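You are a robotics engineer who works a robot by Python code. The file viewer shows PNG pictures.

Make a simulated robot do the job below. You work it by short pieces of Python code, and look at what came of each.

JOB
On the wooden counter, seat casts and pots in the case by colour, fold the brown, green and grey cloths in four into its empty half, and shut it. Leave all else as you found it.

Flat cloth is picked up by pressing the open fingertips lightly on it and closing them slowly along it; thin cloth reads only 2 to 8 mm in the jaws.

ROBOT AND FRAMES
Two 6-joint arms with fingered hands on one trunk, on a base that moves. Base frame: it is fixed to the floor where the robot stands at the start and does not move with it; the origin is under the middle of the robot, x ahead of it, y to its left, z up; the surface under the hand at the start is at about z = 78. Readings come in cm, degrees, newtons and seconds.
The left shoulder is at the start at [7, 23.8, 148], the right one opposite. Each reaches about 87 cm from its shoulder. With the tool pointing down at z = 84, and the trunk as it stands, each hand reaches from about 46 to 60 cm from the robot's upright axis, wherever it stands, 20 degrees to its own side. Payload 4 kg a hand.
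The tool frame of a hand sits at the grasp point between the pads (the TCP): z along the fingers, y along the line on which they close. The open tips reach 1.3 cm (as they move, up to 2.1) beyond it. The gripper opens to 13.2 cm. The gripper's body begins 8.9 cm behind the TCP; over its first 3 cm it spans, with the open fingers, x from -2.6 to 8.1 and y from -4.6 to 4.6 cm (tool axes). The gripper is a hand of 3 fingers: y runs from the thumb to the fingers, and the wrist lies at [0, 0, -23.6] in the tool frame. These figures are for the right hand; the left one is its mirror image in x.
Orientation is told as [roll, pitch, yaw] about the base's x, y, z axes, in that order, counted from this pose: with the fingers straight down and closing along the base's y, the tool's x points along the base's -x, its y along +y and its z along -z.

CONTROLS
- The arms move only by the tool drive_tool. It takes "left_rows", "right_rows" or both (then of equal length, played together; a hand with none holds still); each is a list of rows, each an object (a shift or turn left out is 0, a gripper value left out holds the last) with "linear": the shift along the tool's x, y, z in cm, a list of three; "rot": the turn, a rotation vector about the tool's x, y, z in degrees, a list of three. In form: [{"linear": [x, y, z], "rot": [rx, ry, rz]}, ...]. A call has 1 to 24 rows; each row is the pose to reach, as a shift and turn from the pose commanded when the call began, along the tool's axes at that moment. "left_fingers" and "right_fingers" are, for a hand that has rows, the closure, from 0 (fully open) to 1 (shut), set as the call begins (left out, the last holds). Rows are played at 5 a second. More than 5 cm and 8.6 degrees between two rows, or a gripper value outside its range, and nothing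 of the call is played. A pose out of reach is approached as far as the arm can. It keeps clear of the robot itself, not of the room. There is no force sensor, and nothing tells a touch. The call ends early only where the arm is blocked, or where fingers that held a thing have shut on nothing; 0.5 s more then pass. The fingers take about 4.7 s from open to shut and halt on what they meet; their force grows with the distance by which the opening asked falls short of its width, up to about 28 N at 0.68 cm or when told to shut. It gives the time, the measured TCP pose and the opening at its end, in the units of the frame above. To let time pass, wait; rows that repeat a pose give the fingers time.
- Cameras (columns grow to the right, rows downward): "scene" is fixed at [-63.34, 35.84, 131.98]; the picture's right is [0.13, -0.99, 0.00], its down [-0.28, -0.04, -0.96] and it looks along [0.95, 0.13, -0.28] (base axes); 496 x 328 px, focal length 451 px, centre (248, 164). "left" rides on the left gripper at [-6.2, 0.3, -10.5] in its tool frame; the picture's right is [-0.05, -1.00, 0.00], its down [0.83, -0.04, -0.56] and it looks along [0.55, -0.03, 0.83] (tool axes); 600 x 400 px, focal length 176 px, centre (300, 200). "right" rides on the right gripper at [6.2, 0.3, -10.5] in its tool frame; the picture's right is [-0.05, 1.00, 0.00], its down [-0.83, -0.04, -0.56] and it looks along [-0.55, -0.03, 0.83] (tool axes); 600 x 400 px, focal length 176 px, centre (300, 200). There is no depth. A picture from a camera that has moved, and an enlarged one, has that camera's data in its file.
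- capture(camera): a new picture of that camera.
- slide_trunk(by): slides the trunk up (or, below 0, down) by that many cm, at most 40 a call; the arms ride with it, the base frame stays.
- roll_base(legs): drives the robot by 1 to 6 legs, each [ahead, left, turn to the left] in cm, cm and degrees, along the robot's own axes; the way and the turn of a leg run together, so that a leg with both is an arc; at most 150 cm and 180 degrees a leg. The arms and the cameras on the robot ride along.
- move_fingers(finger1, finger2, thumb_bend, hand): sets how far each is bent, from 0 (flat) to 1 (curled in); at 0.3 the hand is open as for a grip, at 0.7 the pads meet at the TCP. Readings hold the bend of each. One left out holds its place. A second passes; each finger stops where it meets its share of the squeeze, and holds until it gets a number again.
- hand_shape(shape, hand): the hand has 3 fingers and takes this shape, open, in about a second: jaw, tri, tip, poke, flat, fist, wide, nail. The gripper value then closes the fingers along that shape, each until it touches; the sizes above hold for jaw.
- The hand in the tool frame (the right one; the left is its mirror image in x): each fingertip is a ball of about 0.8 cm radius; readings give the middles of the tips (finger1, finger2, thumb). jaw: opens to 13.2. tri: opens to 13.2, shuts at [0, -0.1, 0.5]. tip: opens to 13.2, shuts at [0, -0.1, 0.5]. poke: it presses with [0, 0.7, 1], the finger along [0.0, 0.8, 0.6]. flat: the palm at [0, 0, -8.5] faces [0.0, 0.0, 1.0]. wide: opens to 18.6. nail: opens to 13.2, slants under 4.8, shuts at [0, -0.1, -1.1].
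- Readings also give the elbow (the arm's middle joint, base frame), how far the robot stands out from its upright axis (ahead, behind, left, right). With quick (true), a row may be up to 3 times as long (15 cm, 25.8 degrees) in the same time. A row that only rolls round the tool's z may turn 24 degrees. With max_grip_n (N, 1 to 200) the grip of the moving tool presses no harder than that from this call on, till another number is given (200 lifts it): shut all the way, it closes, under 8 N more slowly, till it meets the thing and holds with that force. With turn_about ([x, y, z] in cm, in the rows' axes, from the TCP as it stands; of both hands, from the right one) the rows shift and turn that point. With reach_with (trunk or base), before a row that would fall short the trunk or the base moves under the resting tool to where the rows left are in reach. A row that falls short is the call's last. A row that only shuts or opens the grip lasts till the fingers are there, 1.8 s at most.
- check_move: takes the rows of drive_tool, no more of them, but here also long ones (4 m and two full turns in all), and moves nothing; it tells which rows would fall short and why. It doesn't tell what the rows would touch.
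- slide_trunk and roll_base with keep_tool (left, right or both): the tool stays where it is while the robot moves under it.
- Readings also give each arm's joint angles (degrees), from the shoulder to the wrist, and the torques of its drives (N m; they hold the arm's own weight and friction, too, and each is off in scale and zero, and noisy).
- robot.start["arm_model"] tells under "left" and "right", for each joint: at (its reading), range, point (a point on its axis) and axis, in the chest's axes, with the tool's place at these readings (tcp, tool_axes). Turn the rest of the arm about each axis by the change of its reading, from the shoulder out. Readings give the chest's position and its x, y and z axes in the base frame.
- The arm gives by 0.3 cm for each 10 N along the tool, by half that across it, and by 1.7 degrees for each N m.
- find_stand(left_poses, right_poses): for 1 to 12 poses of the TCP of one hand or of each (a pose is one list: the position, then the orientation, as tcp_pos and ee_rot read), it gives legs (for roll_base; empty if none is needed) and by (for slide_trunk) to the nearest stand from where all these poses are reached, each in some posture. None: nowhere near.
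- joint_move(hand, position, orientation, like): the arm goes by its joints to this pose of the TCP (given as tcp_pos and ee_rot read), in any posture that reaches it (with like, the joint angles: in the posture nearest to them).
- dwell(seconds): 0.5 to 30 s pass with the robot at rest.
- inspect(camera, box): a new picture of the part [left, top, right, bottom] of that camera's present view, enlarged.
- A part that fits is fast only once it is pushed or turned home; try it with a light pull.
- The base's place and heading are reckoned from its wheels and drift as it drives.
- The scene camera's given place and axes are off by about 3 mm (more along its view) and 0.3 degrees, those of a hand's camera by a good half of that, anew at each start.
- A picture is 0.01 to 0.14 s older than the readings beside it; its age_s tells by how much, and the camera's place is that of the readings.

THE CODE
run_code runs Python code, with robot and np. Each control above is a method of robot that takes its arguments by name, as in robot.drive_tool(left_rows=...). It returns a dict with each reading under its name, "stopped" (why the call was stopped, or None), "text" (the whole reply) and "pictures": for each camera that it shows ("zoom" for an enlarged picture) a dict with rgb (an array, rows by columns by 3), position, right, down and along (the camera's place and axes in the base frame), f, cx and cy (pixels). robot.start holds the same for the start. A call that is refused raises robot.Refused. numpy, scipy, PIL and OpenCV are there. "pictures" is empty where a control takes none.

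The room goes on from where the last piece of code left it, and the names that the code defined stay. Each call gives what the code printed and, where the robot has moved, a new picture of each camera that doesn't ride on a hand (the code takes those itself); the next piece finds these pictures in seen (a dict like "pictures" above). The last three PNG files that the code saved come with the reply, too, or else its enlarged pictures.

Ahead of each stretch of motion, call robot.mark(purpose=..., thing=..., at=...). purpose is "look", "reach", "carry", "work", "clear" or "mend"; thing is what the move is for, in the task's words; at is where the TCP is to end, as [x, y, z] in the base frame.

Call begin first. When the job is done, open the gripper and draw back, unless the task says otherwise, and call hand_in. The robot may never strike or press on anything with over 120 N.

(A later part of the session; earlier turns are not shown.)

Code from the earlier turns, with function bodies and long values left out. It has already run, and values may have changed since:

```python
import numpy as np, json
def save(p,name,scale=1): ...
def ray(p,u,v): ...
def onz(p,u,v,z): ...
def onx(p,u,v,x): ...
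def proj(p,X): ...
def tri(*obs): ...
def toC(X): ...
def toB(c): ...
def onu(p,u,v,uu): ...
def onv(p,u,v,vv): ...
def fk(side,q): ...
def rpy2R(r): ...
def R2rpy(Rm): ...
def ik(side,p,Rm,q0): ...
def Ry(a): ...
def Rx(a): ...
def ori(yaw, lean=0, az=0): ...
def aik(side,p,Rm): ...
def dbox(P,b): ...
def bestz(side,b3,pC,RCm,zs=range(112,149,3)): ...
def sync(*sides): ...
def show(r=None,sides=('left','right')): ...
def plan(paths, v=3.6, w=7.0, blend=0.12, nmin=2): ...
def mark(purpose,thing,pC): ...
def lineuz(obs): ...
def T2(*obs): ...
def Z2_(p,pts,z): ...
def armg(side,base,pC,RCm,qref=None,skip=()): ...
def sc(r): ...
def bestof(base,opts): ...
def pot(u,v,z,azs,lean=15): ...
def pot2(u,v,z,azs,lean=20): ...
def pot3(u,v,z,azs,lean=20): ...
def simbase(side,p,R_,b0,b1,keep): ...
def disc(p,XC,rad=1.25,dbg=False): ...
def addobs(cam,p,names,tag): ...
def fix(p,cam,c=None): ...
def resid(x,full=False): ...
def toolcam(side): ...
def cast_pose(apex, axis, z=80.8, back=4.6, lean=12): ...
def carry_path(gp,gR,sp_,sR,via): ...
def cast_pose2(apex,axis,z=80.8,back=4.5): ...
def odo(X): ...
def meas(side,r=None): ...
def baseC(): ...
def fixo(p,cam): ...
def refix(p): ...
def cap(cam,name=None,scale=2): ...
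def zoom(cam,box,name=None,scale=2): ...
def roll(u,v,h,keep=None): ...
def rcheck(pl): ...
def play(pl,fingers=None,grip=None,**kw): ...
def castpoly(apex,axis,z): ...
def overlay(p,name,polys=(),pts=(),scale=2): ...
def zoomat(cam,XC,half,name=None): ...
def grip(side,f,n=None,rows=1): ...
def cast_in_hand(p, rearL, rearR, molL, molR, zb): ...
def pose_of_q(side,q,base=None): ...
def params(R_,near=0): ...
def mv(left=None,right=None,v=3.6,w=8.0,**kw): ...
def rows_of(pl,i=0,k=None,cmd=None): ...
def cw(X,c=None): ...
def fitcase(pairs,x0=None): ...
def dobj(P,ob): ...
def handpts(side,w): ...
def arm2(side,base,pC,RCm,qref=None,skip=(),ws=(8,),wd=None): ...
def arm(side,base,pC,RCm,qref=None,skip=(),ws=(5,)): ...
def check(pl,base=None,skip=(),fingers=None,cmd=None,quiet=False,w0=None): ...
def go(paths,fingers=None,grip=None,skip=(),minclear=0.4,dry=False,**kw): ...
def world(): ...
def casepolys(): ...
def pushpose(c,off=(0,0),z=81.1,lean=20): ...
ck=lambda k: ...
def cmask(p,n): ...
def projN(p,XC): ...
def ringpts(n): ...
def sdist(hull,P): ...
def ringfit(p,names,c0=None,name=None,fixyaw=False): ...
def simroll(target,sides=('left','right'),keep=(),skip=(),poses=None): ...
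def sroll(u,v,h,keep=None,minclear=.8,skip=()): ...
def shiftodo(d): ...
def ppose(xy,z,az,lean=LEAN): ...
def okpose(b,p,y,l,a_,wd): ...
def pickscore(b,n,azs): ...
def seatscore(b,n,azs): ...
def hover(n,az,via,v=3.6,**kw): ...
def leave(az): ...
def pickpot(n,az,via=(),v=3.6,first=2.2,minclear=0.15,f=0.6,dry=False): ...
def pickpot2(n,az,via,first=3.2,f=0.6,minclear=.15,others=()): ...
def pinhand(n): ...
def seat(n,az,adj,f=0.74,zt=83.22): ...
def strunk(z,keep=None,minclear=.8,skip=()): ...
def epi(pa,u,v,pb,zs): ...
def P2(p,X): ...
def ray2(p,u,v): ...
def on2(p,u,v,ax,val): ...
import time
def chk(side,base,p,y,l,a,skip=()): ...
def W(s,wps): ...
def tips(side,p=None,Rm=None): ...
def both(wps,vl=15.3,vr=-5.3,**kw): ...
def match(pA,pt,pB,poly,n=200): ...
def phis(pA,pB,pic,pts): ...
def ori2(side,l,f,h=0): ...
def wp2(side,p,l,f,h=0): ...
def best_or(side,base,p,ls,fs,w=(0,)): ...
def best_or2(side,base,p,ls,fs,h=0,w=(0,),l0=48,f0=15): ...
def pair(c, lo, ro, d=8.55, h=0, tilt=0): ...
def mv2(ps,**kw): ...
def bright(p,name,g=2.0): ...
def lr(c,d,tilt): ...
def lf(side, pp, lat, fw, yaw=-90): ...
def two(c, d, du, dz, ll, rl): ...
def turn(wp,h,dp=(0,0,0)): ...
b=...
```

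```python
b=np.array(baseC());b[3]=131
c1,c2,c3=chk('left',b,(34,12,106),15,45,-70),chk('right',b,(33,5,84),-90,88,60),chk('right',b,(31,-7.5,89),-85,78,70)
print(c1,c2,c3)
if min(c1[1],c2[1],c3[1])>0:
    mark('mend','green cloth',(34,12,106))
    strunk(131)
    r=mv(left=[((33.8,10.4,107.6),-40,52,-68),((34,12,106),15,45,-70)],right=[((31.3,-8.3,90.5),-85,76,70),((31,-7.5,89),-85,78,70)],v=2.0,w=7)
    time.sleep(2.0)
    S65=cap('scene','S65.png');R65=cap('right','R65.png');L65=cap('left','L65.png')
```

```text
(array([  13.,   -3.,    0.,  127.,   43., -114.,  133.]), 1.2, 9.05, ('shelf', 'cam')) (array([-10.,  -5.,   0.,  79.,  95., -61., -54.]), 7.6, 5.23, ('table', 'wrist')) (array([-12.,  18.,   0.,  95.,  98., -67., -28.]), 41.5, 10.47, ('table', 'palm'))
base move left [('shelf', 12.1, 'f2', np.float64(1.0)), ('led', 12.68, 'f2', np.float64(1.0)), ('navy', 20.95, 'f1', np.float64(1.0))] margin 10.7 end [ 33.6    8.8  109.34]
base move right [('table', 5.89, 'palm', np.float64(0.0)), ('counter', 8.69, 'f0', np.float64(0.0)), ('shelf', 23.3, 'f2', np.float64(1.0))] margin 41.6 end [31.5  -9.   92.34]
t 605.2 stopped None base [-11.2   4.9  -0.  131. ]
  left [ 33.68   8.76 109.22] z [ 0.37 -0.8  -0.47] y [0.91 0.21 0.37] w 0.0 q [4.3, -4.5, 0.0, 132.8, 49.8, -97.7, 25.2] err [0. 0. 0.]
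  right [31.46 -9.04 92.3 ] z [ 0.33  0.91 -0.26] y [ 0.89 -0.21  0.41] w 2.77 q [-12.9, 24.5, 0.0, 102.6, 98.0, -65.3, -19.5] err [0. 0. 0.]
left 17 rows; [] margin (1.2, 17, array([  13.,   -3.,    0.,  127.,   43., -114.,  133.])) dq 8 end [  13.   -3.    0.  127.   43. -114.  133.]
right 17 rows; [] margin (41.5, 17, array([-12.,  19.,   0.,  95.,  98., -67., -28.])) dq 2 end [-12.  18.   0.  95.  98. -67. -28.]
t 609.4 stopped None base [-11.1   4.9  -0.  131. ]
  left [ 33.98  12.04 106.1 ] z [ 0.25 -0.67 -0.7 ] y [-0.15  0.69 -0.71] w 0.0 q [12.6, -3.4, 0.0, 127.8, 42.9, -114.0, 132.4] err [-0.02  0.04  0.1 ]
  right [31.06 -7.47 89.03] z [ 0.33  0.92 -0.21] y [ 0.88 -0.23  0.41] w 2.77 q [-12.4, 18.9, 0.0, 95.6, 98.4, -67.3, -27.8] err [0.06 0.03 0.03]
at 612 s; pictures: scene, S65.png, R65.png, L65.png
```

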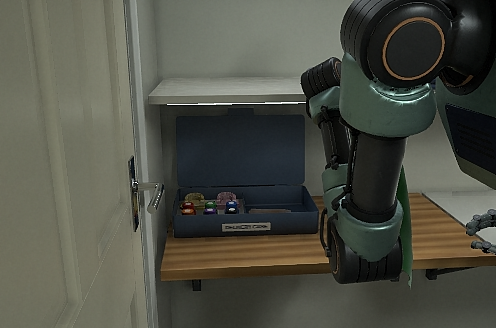

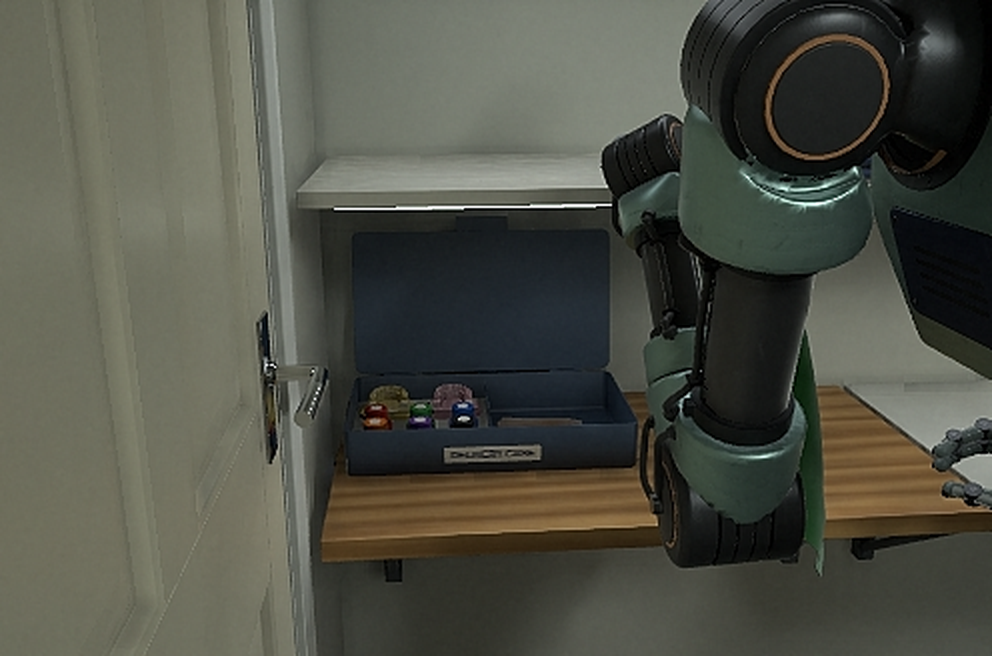

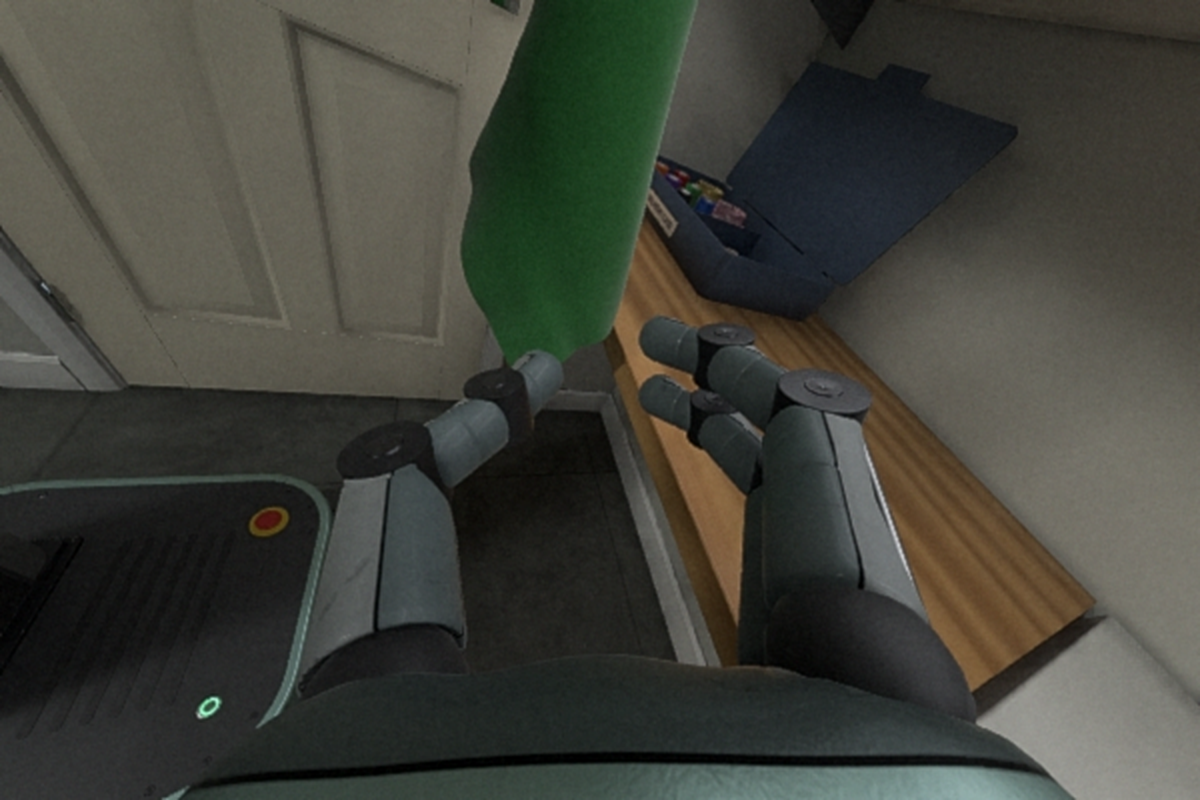

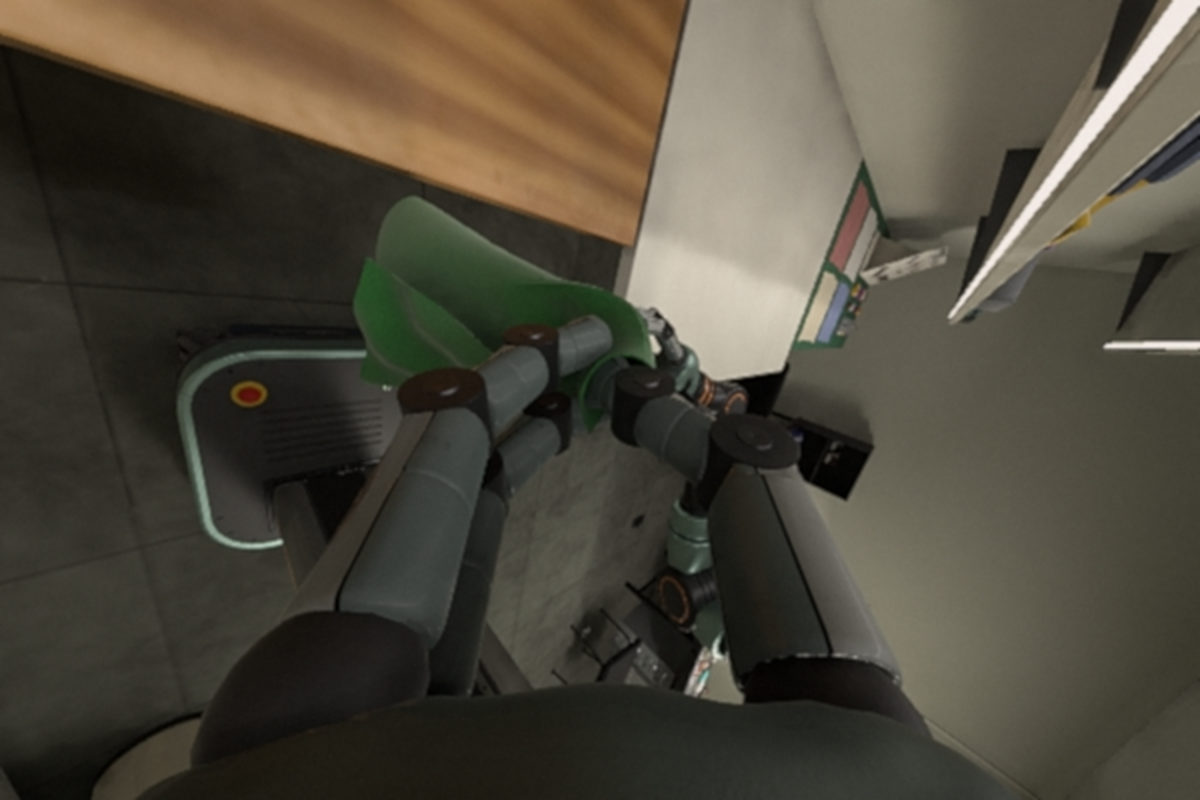

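```python
Zl2=zoom('left',(160,85,340,225),None);bright(Zl2,'Zl2.png',1.8)
Zr2=zoom('right',(200,0,370,200),None);bright(Zr2,'Zr2.png',2.0)
```

```text
at 612 s; pictures: Zl2.png, Zr2.png
```

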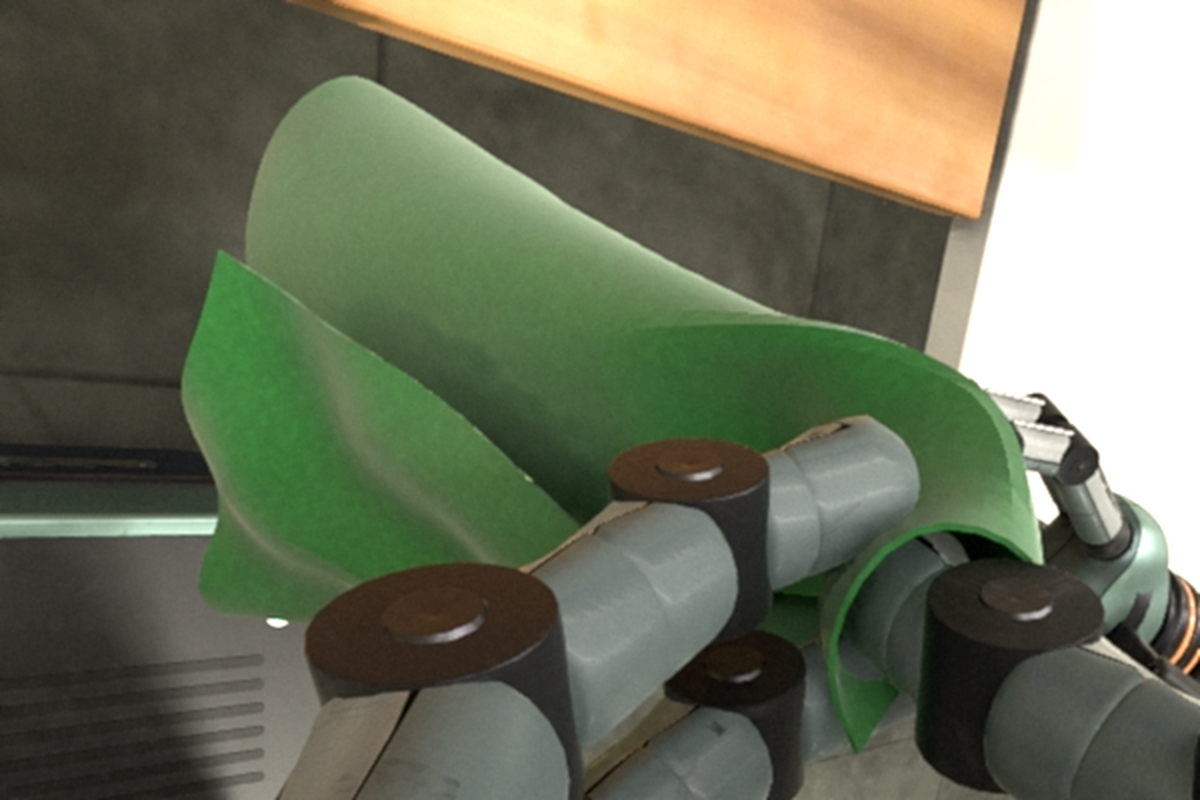

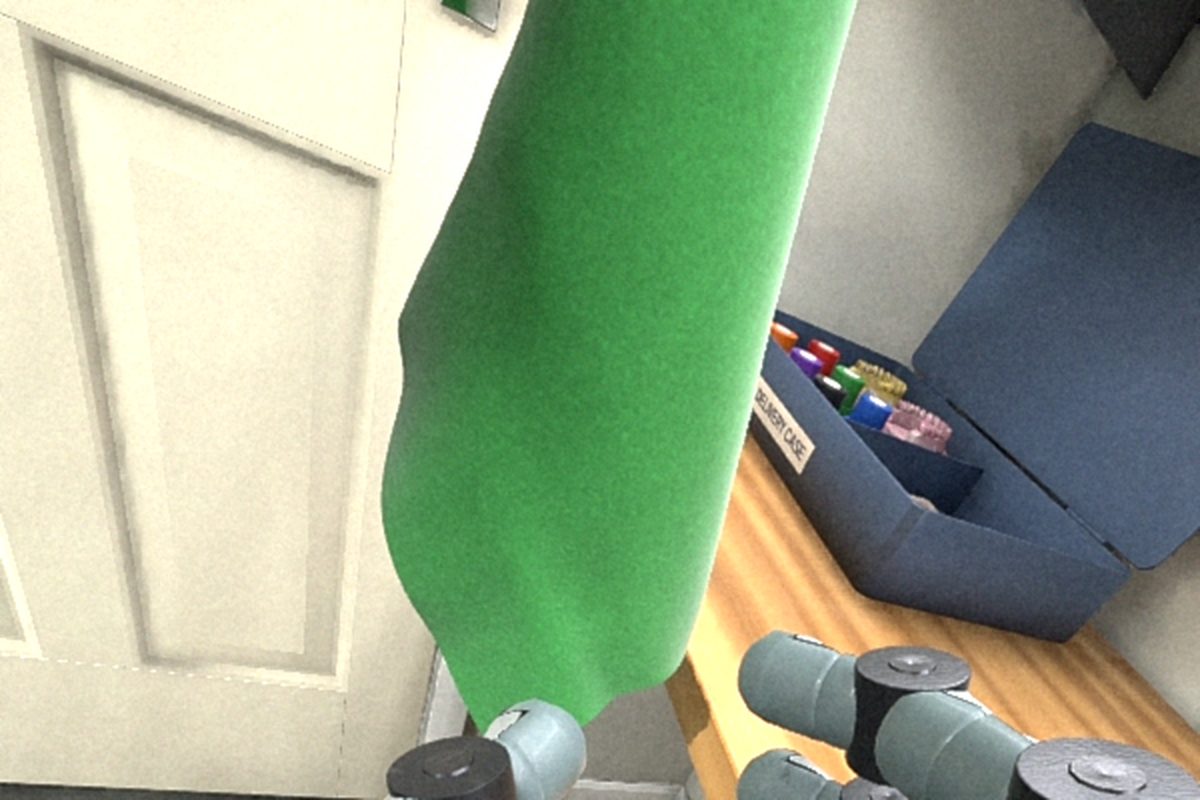

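```python
p,Rm=meas('left');P0=p+0.55*Rm[:,2]
def atdist(pic,pt,P0,D):
    o,d=ray2(pic,*pt);d=d/np.linalg.norm(d);t0=(P0-o)@d;h2=np.sum((P0-o)**2)-t0**2
    if D*D<h2: return 'min',np.sqrt(h2).round(1),(o+d*t0).round(1)
    s=np.sqrt(D*D-h2);return (o+d*(t0-s)).round(1),(o+d*(t0+s)).round(1)
print(P0)
print('C?',atdist(Zr2,(400,320),P0,22.3),atdist(Zr2,(383,500),P0,25))
print('A?',atdist(Zl2,(220,250),P0,22.3),'fold',atdist(Zl2,(200,590),P0,24),'roll',atdist(Zl2,(350,75),P0,27))
Zs3=zoom('scene',(385,160,435,300),None);bright(Zs3,'Zs3.png',2.2)
print('D',atdist(S65,(822,576),P0,31.5))
```

```text
[ 34.12  11.67 105.71]
C? (array([26.5, -5.6, 93.9]), array([28. , 19.9, 85.9])) (array([26.3, -8.6, 93.3]), array([27.7, 13.1, 81.6]))
A? (array([ 37.9,  23.9, 124. ]), array([35.2, 13. , 83.5])) fold (array([ 41.3,  23.9, 125. ]), array([26.3, 13.5, 83.1])) roll (array([ 35.8,  26.4, 128.3]), array([40.2,  8.8, 79.6]))
D (array([ 6.1, 18.3, 92.9]), array([33.7,  4.3, 75.1]))
at 612 s; pictures: Zs3.png
```

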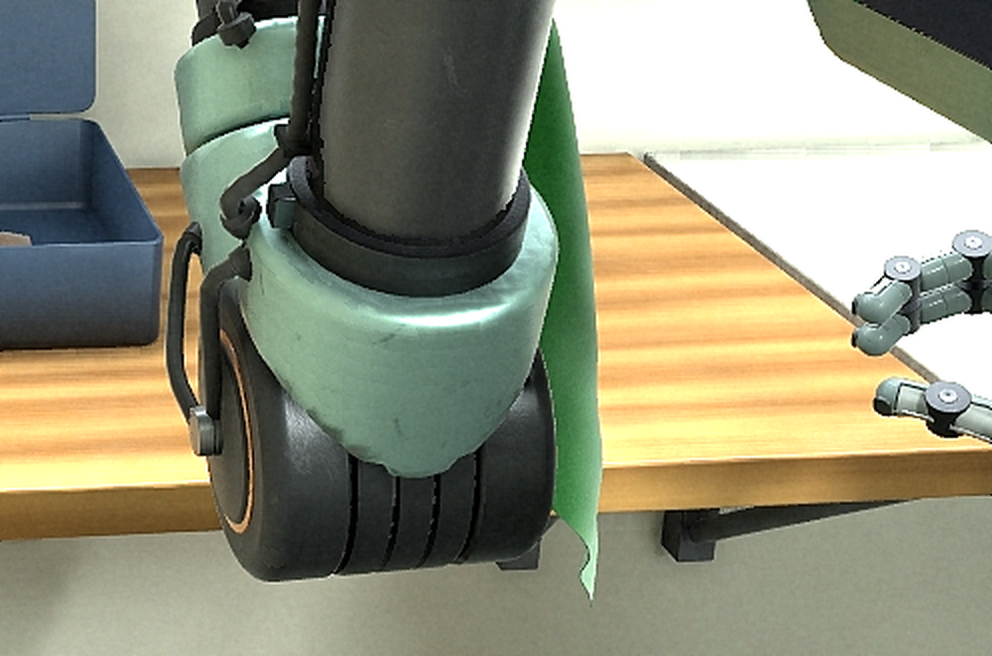

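```python
b=np.array(baseC())
for ch in (131,136):
    b[3]=ch
    for u,v,z,le,az in [(34,16,97,24,-70),(34,16,99,24,-70),(34,16,101,24,-70),(34,17,97,20,-70),(34,15,101,28,-70),(34,20,95,10,-70)]:
        c=chk('left',b,(u,v,z),15,le,az);print(ch,(u,v,z,le,az),c[0],c[1])
    for p,le,az in [((33,10,77),80,75),((33,10,80),85,75),((33,10,77),70,75),((33,8,77),80,60)]:
        c=chk('right',b,p,-90,le,az);print(ch,p,le,az,c)
```

```text
131 (34, 16, 97, 24, -70) [  11.  -10.    0.  119.   14. -121.  114.] -5.6
131 (34, 16, 99, 24, -70) [  13.  -11.    0.  120.   14. -124.  116.] -9.1
131 (34, 16, 101, 24, -70) [  16.  -11.    0.  122.   14. -127.  117.] -12.4
131 (34, 17, 97, 20, -70) [  12.  -12.    0.  118.    9. -123.  112.] -8.2
131 (34, 15, 101, 28, -70) [  14.  -10.    0.  122.   20. -124.  120.] -9.4
131 (34, 20, 95, 10, -70) [  14.  -12.    0.  115.   -4. -125.  105.] -9.6
131 (33, 10, 77) 80 75 (array([  5.,  -7.,   0.,  54.,  83., -68., -44.]), 3.4, 3.7, ('counter', 'f1'))
131 (33, 10, 80) 85 75 (array([  3.,  -7.,   0.,  58.,  87., -71., -43.]), 3.5, 4.2, ('counter', 'f1'))
131 (33, 10, 77) 70 75 (array([  1.,  -9.,   0.,  67.,  67., -66., -31.]), -0.9, 3.67, ('counter', 'f1'))
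131 (33, 8, 77) 80 60 (array([ -6.,  -8.,   0.,  66.,  89., -56., -59.]), 1.0, 4.47, ('counter', 'f0'))
136 (34, 16, 97, 24, -70) [   6.   -9.    0.  115.   14. -112.  112.] -1.0
136 (34, 16, 99, 24, -70) [   8.  -10.    0.  117.   14. -115.  113.] -1.9
136 (34, 16, 101, 24, -70) [  10.  -10.    0.  118.   14. -119.  114.] -3.9
136 (34, 17, 97, 20, -70) [   8.  -10.    0.  114.    9. -114.  110.] -3.1
136 (34, 15, 101, 28, -70) [   9.   -9.    0.  119.   19. -116.  116.] -0.9
136 (34, 20, 95, 10, -70) [   9.  -11.    0.  110.   -2. -116.  106.] -4.9
136 (33, 10, 77) 80 75 (array([ 19.,  -6.,   0.,  21.,  93., -67., -64.]), -0.5, 3.7, ('counter', 'f1'))
136 (33, 10, 80) 85 75 (array([ 14.,  -6.,   0.,  33.,  94., -71., -59.]), 5.7, 4.2, ('counter', 'f1'))
136 (33, 10, 77) 70 75 (array([  8.,  -8.,   0.,  48.,  74., -62., -43.]), 1.9, 3.67, ('counter', 'f1'))
136 (33, 8, 77) 80 60 (array([  3.,  -7.,   0.,  45.,  99., -56., -74.]), 3.7, 4.47, ('counter', 'f0'))
at 612 s; pictures: none, as the robot has not moved
```

```python
Lw=[((33.6,14.2,100),35,36,-70),((33.3,15.6,94.5),60,28,-70)]
Rw=[((30.8,-5.5,85),-86,76,70),((30.5,-3,80),-87,74,70)]
mark('mend','green cloth',Lw[-1][0])
r=mv(left=Lw,right=Rw,v=2.0,w=6)
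if r:
    time.sleep(2.0)
    S66=cap('scene','S66.png');R66=cap('right','R66.png');L66=cap('left','L66.png')
```

```text
left 10 rows; [] margin (0.1, 4, array([   9.,   -4.,    0.,  124.,   34., -115.,  142.])) dq 4 end [   6.   -7.    0.  119.   21. -114.  160.]
right 10 rows; [] margin (30.6, 10, array([ -9.,   8.,   0.,  80.,  88., -68., -37.])) dq 2 end [ -9.   8.   0.  80.  88. -68. -37.]
t 614.2 stopped None base [-11.1   4.9  -0.  131. ]
  left [33.29 15.66 94.53] z [ 0.16 -0.44 -0.88] y [-0.83  0.41 -0.36] w 0.0 q [5.7, -7.8, 0.0, 119.7, 20.2, -113.7, 160.2] err [-0.01  0.06  0.03]
  right [30.59 -2.95 80.04] z [ 0.33  0.9  -0.28] y [ 0.9  -0.21  0.37] w 2.77 q [-9.0, 7.9, 0.0, 80.9, 87.7, -67.8, -36.3] err [0.09 0.05 0.04]
at 618 s; pictures: scene, S66.png, R66.png, L66.png
```

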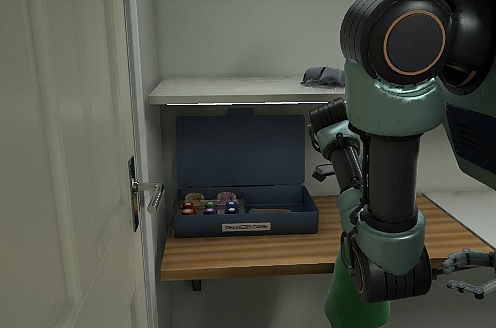

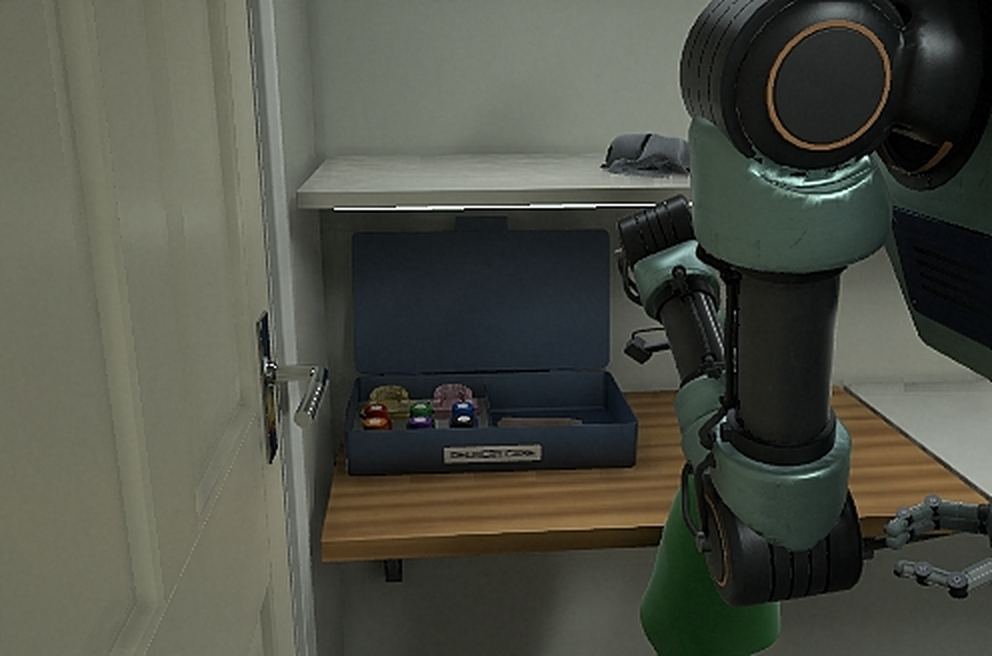

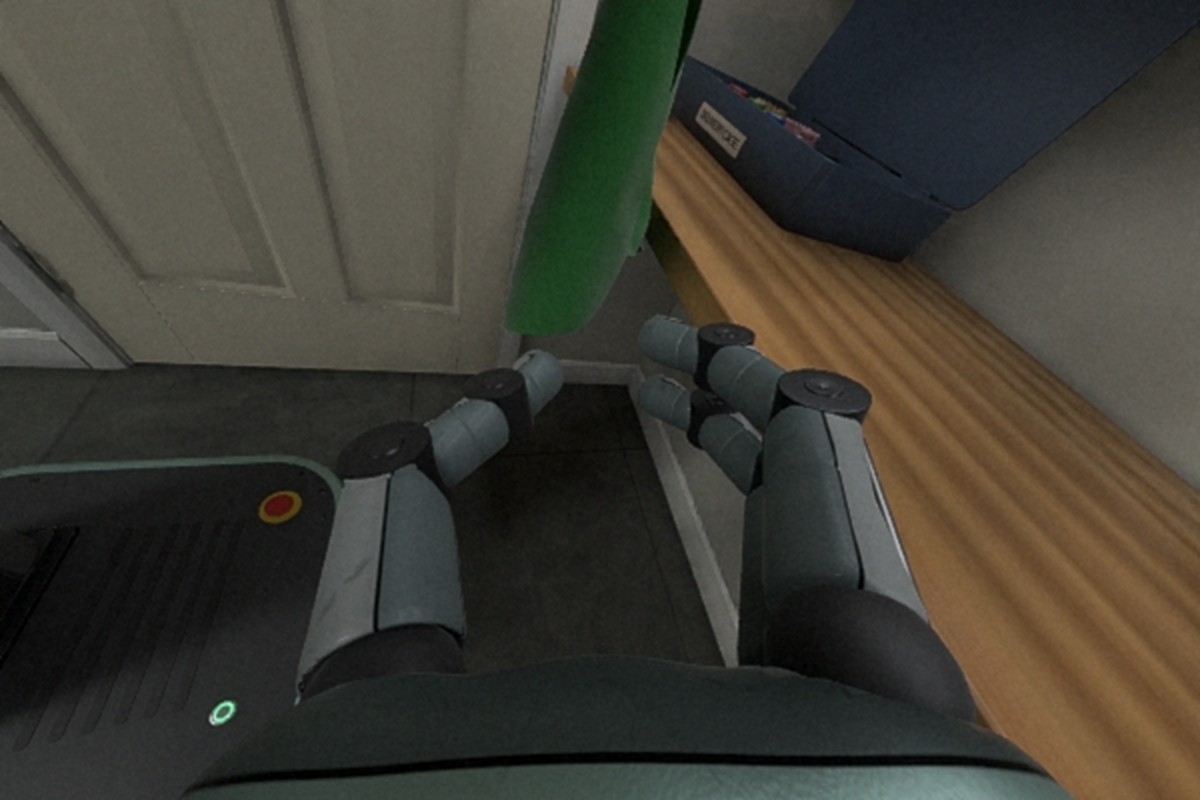

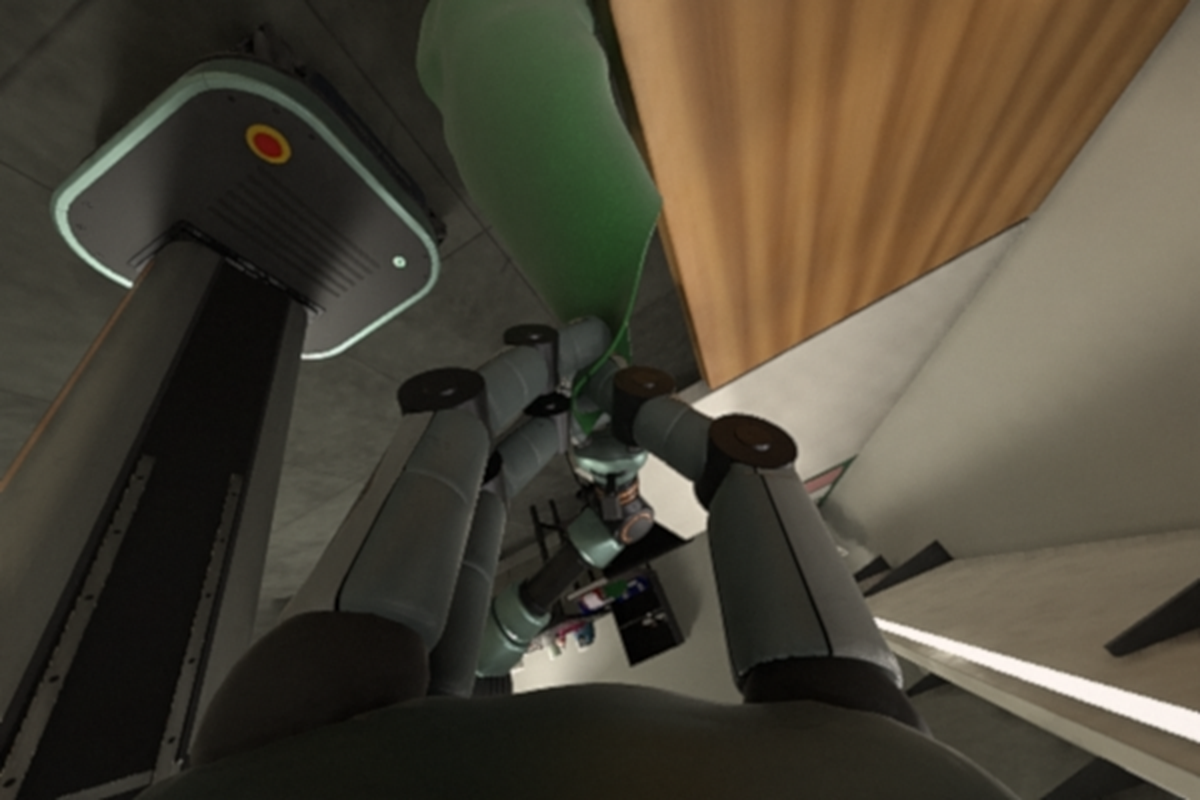

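```python
Lw=[((33.0,16.0,94.3),0,27,-70)]
mark('mend','green cloth',Lw[-1][0])
r=mv(left=Lw,v=2.0,w=6)
if r:
    time.sleep(2.0)
    S67=cap('scene','S67.png');Zr2=zoom('right',(200,0,400,200),None);bright(Zr2,'Zr2.png',2.0);L67=cap('left','L67.png')
```

```text
left 12 rows; [] margin (0.9, 11, array([   6.,   -7.,    0.,  119.,   20., -114.,  103.])) dq 6 end [   6.   -7.    0.  119.   20. -114.  100.]
t 621.3 stopped None base [-11.2   4.9  -0.  131. ]
  left [33.01 16.05 94.48] z [ 0.16 -0.43 -0.89] y [ 0.04  0.9  -0.43] w 0.0 q [5.6, -7.6, 0.0, 120.0, 19.7, -114.4, 99.9] err [0.01 0.05 0.18]
at 626 s; pictures: scene, S67.png, Zr2.png, L67.png
```

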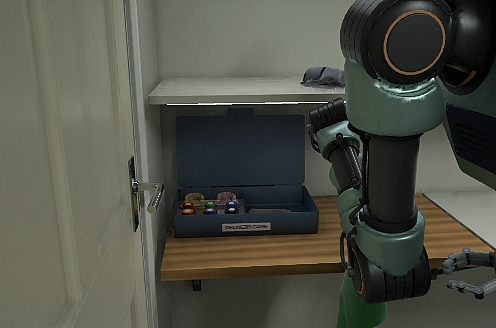

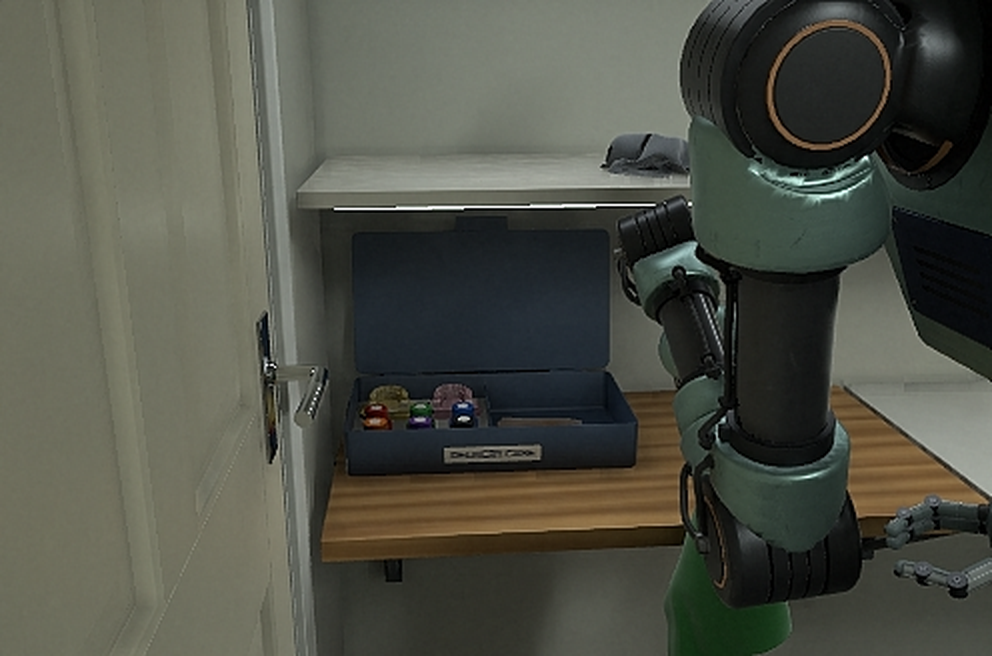

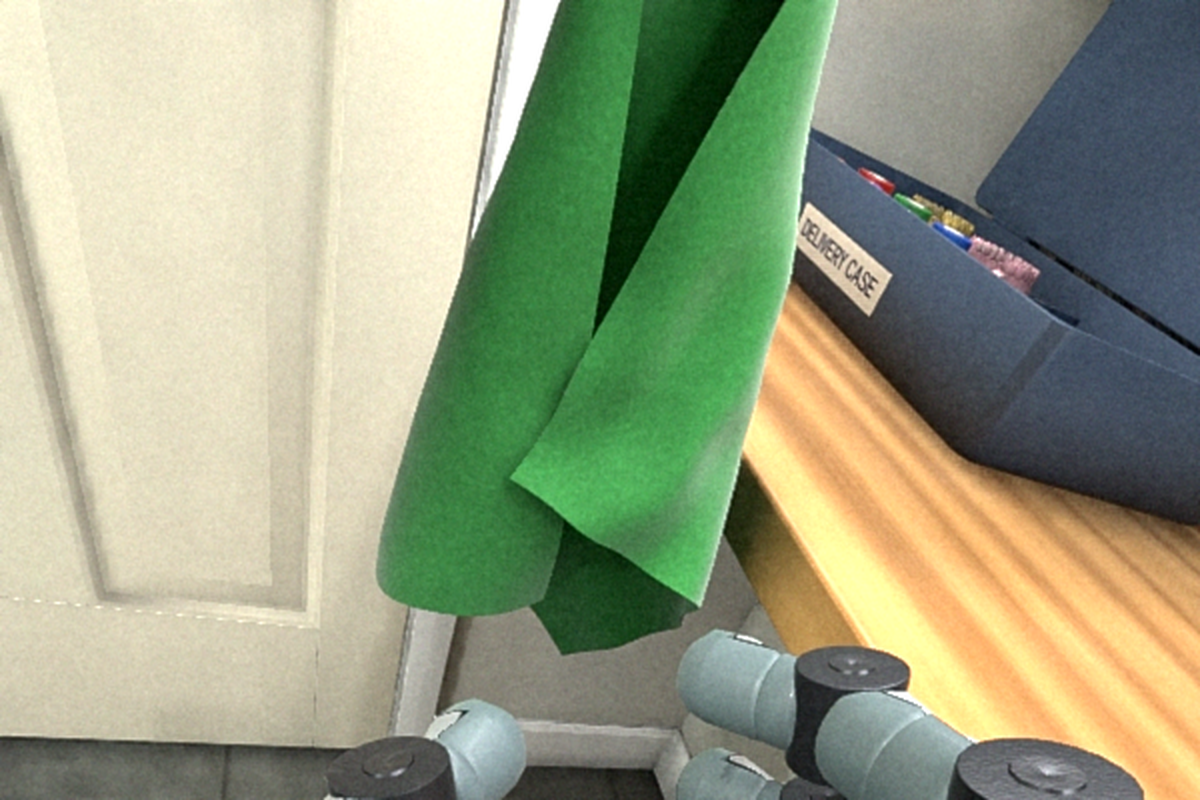

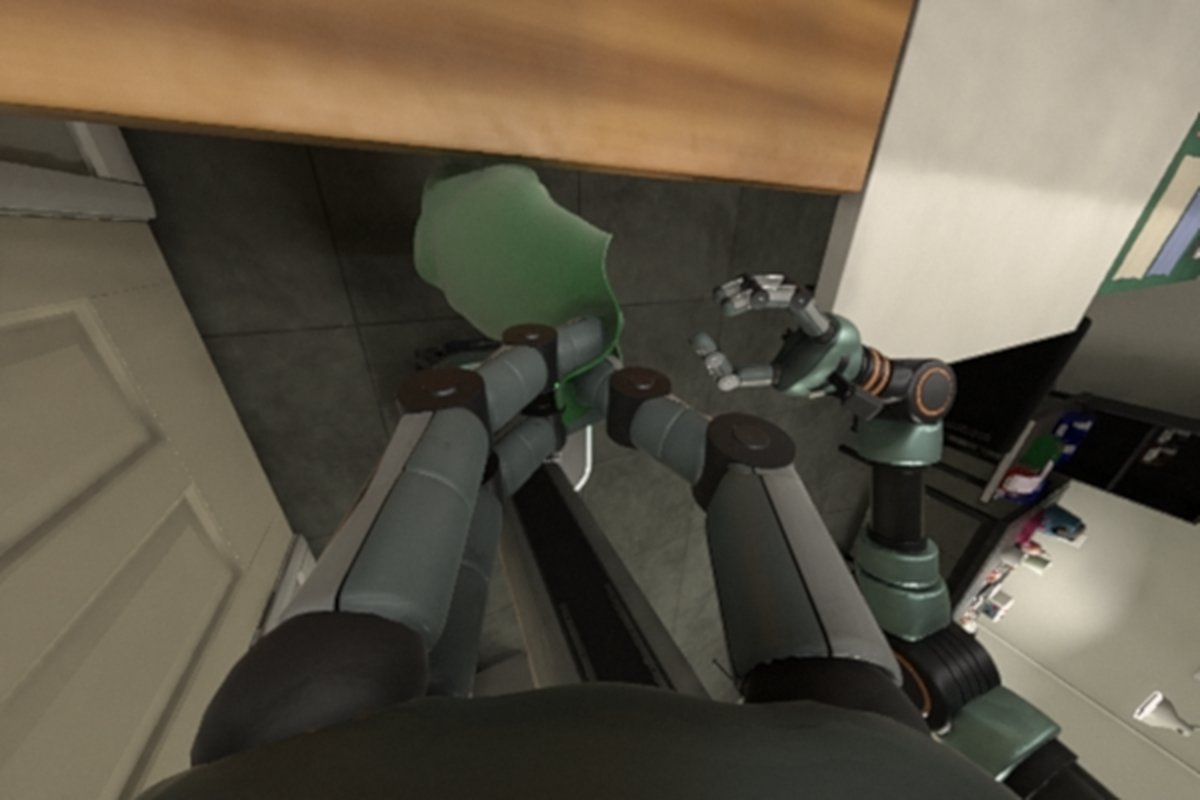

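```python
p,Rm=meas('left');P0=p+0.55*Rm[:,2];print(P0)
print('C',atdist(Zr2,(512,477),P0,22.3),'fold',atdist(Zr2,(700,605),P0,24.5),'D',atdist(Zr2,(562,655),P0,31.5),'nearroll',atdist(Zr2,(470,613),P0,25))
Zl2=zoom('left',(200,70,340,220),None);bright(Zl2,'Zl2.png',1.8)
Zs3=zoom('scene',(320,265,410,328),None);bright(Zs3,'Zs3.png',2.5)
for D in (21,22.3,23.5):
    X=atdist(Zr2,(512,477),P0,D)[1];print(D,X,P2(Zl2,X),P2(Zs3,X))
```

```text
[33.1  15.81 93.99]
C (array([27.7, -4. , 85.3]), array([35. , 20.7, 72.3])) fold (array([28.1, -6.9, 86.2]), array([43. , 13.9, 71.7])) D (array([ 23.8, -14.2,  92. ]), array([39.9, 19.1, 63.4])) nearroll (array([26.7, -7. , 86.1]), array([32.9, 14.7, 69. ]))
21 [34.5 18.9 73.3] [365. 365.] [311. 321.]
22.3 [35.  20.7 72.3] [293. 345.] [223. 351.]
23.5 [35.5 22.2 71.5] [231. 326.] [149. 373.]
at 629 s; pictures: Zl2.png, Zs3.png
```

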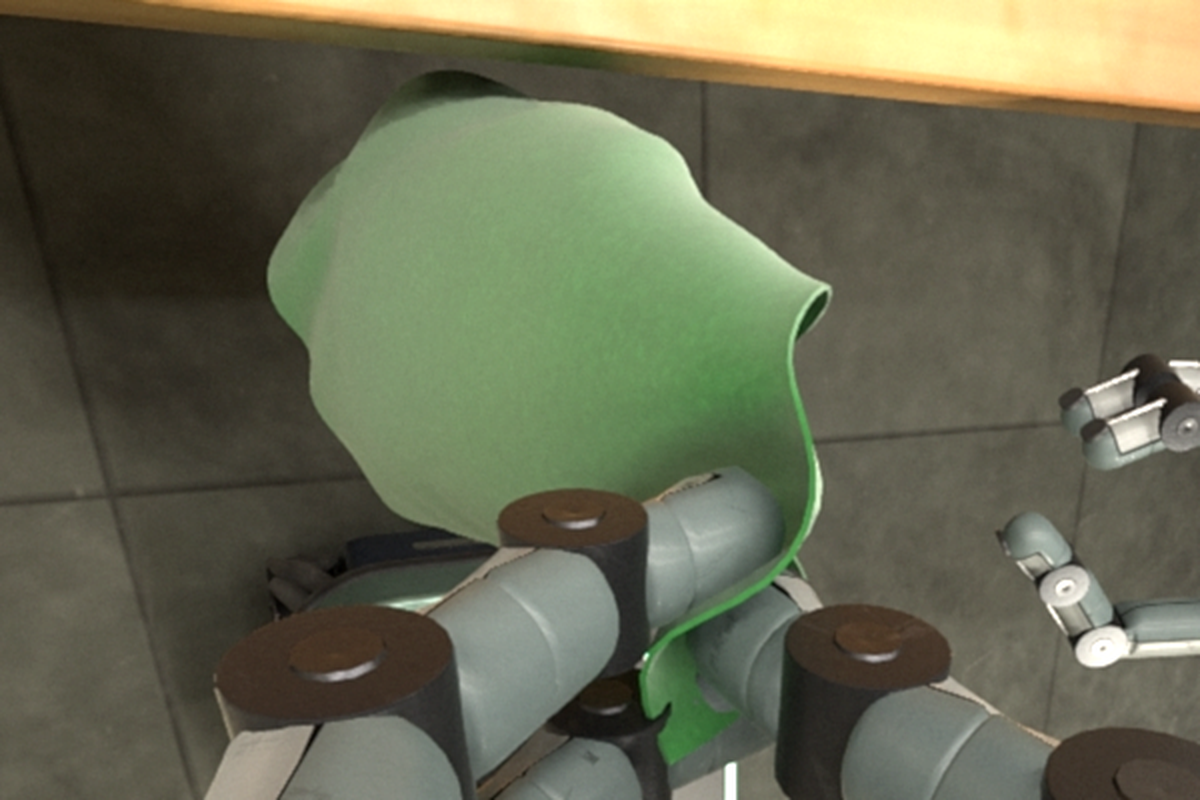

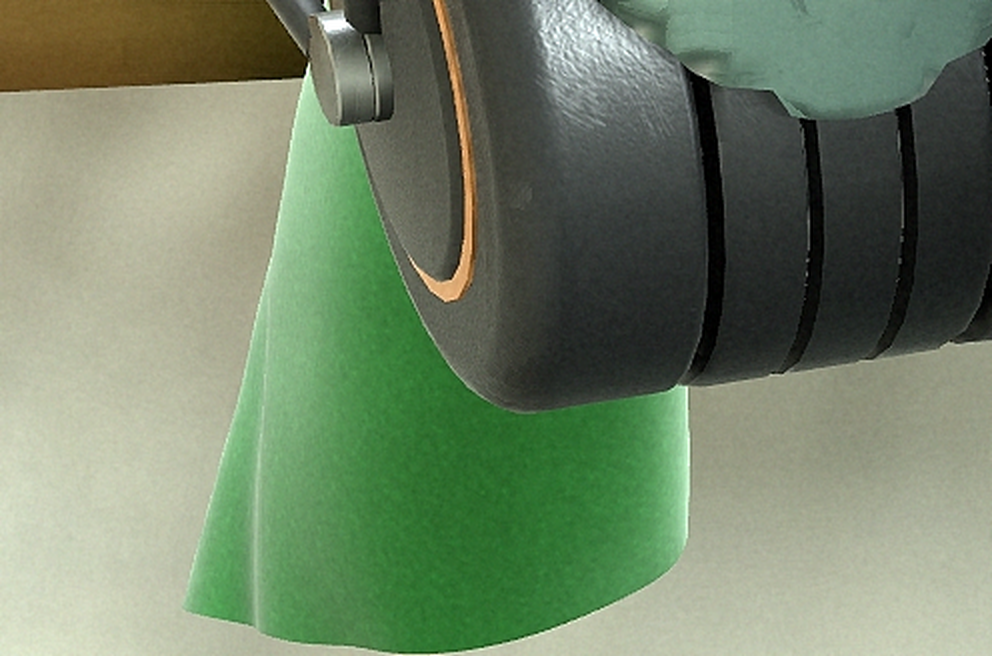

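```python
ZrA=Zr2
Rw=[((31.0,3.0,76.5),-90,82,62)]
mark('reach','green cloth',Rw[-1][0])
r=mv(right=Rw,v=2.0,w=6,fingers={'right':1-3.2/13.2})
if r:
    time.sleep(.5)
    R68=cap('right','R68.png');ZrB=zoom('right',(170,0,390,200),None);bright(ZrB,'ZrB.png',2.0)
```

```text
right 5 rows; [('table', 0.12, 'wrist', 4)] margin (14.4, 5, array([ -7.,  -2.,   0.,  65.,  97., -61., -60.])) dq 6 end [ -7.  -2.   0.  65.  97. -61. -60.]
NOT RUN: clearance
at 629 s; pictures: scene
```

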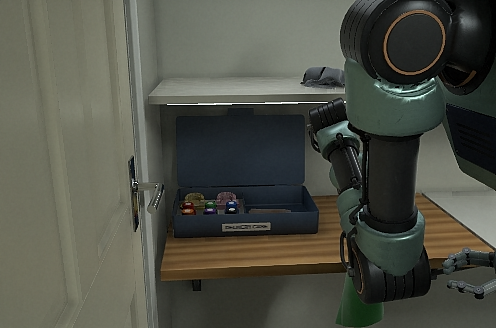

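```python
for bu,ch in [(-11,131),(-20,131),(-24,131),(-28,131),(-24,125),(-28,125),(-32,125)]:
    b=np.array([bu,5,0,ch]);o=[]
    for s,p,y,le,az in [('left',(33,16,94.3),0,27,-70),('left',(33,14,102),20,27,-70),('left',(33,12,102),20,27,-70),('right',(33,9,84),-90,88,55),('right',(33,11,84),-90,88,55),('right',(30.5,-3,80),-87,74,70)]:
        c=chk(s,b,p,y,le,az);o.append(None if c is None else (int(c[0][0]),int(c[0][1]),int(c[0][3]),int(c[0][5]),c[1]))
    print(bu,ch,o)
```

```text
-11 131 [(5, -8, 120, -114, 0.8), (14, -16, 125, -128, -14.3), (13, -23, 124, -127, -28.1), (-13, -12, 80, -55, -6.8), (-13, -15, 79, -55, -12.1), (-9, 8, 81, -68, 30.8)]
-20 131 [(20, -5, 100, -109, 6.4), (27, -10, 105, -120, -4.6), (27, -14, 104, -119, -5.0), (3, -10, 63, -53, -2.6), (4, -12, 62, -52, -7.1), (8, 6, 62, -69, 29.3)]
-24 131 [(27, -4, 90, -105, 9.9), (33, -8, 95, -115, -0.3), (33, -12, 94, -115, 0.2), (12, -9, 53, -52, -0.8), (13, -11, 51, -51, -4.9), (17, 6, 50, -69, 28.5)]
-28 131 [(34, -4, 79, -101, 14.1), (39, -7, 84, -110, 4.5), (39, -10, 83, -110, 5.2), (23, -8, 37, -53, 3.9), (24, -10, 35, -51, 0.7), (29, 5, 32, -69, 9.8)]
-24 125 [(31, -4, 94, -113, 1.6), (39, -8, 96, -123, -7.5), (39, -12, 96, -122, -7.1), (6, -11, 72, -52, -4.4), (7, -13, 70, -51, -9.3), (12, 7, 69, -71, 29.8)]
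-28 125 [(38, -4, 83, -109, 6.2), (45, -7, 85, -117, -2.2), (45, -10, 85, -117, -1.6), (15, -10, 61, -51, -2.1), (15, -12, 60, -50, -6.4), (20, 6, 57, -71, 29.1)]
-32 125 [(45, -3, 70, -103, 11.6), (52, -6, 73, -111, 3.7), (52, -8, 72, -110, 4.5), (24, -9, 47, -50, 3.7), (25, -11, 45, -49, 0.2), (31, 5, 40, -71, 18.4)]
at 629 s; pictures: none, as the robot has not moved
```

```python
mark('mend','green cloth',(33,12.5,103))
r=sroll(-28,5,0,keep='both')
if r:
    r=mv(left=[((32.6,12.6,103),22,27,-70)],right=[((29.5,-3,88),-88,78,62)],v=2.0,w=6,fingers={'right':1-3.2/13.2})
if r:
    time.sleep(2.0)
    S68=cap('scene','S68.png');ZrA=zoom('right',(190,0,390,200),None);bright(ZrA,'ZrA.png',2.0);L68=cap('left','L68.png')
```

```text
base move left [('shelf', 13.63, 'cam', np.float64(0.0)), ('led', 13.83, 'cam', np.float64(0.0)), ('counter', 16.5, 'f0', np.float64(0.0))] margin 1.0 end [33.  16.  94.3]
base move right [('table', 3.42, 'wrist', np.float64(0.0)), ('counter', 7.76, 'f1', np.float64(0.0)), ('cright', 33.39, 'f0', np.float64(0.0))] margin 9.5 end [30.5 -3.  80. ]
t 633.1 stopped None base [-27.9   5.1   0.1 131. ]
  left [32.95 16.13 94.41] z [ 0.16 -0.43 -0.89] y [ 0.04  0.9  -0.43] w 0.0 q [33.1, -3.7, 0.0, 80.2, 22.5, -101.5, 98.5] err [0. 0. 0.]
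  right [30.51 -2.93 79.99] z [ 0.33  0.9  -0.28] y [ 0.9  -0.21  0.37] w 2.77 q [27.6, 5.4, 0.0, 34.2, 87.6, -69.6, -47.6] err [0. 0. 0.]
left 6 rows; [] margin (3.1, 6, array([  39.,   -9.,    0.,   85.,   19., -112.,  126.])) dq 6 end [  39.   -9.    0.   85.   19. -112.  126.]
right 6 rows; [] margin (14.5, 1, array([ 26.,   5.,   0.,  37.,  88., -69., -47.])) dq 10 end [ 11.   6.   0.  71.  87. -63. -33.]
t 635.5 stopped None base [-27.8   5.    0.1 131. ]
  left [ 32.69  12.56 103.01] z [ 0.16 -0.43 -0.89] y [-0.33  0.83 -0.45] w 0.0 q [39.2, -9.6, 0.0, 86.0, 18.2, -112.2, 126.0] err [ 0.09 -0.04  0.01]
  right [29.55 -3.03 88.  ] z [ 0.45  0.87 -0.21] y [ 0.82 -0.31  0.49] w 3.25 q [10.6, 6.1, 0.0, 71.6, 86.6, -63.2, -32.8] err [ 0.05 -0.03  0.  ]
at 639 s; pictures: scene, S68.png, ZrA.png, L68.png
```

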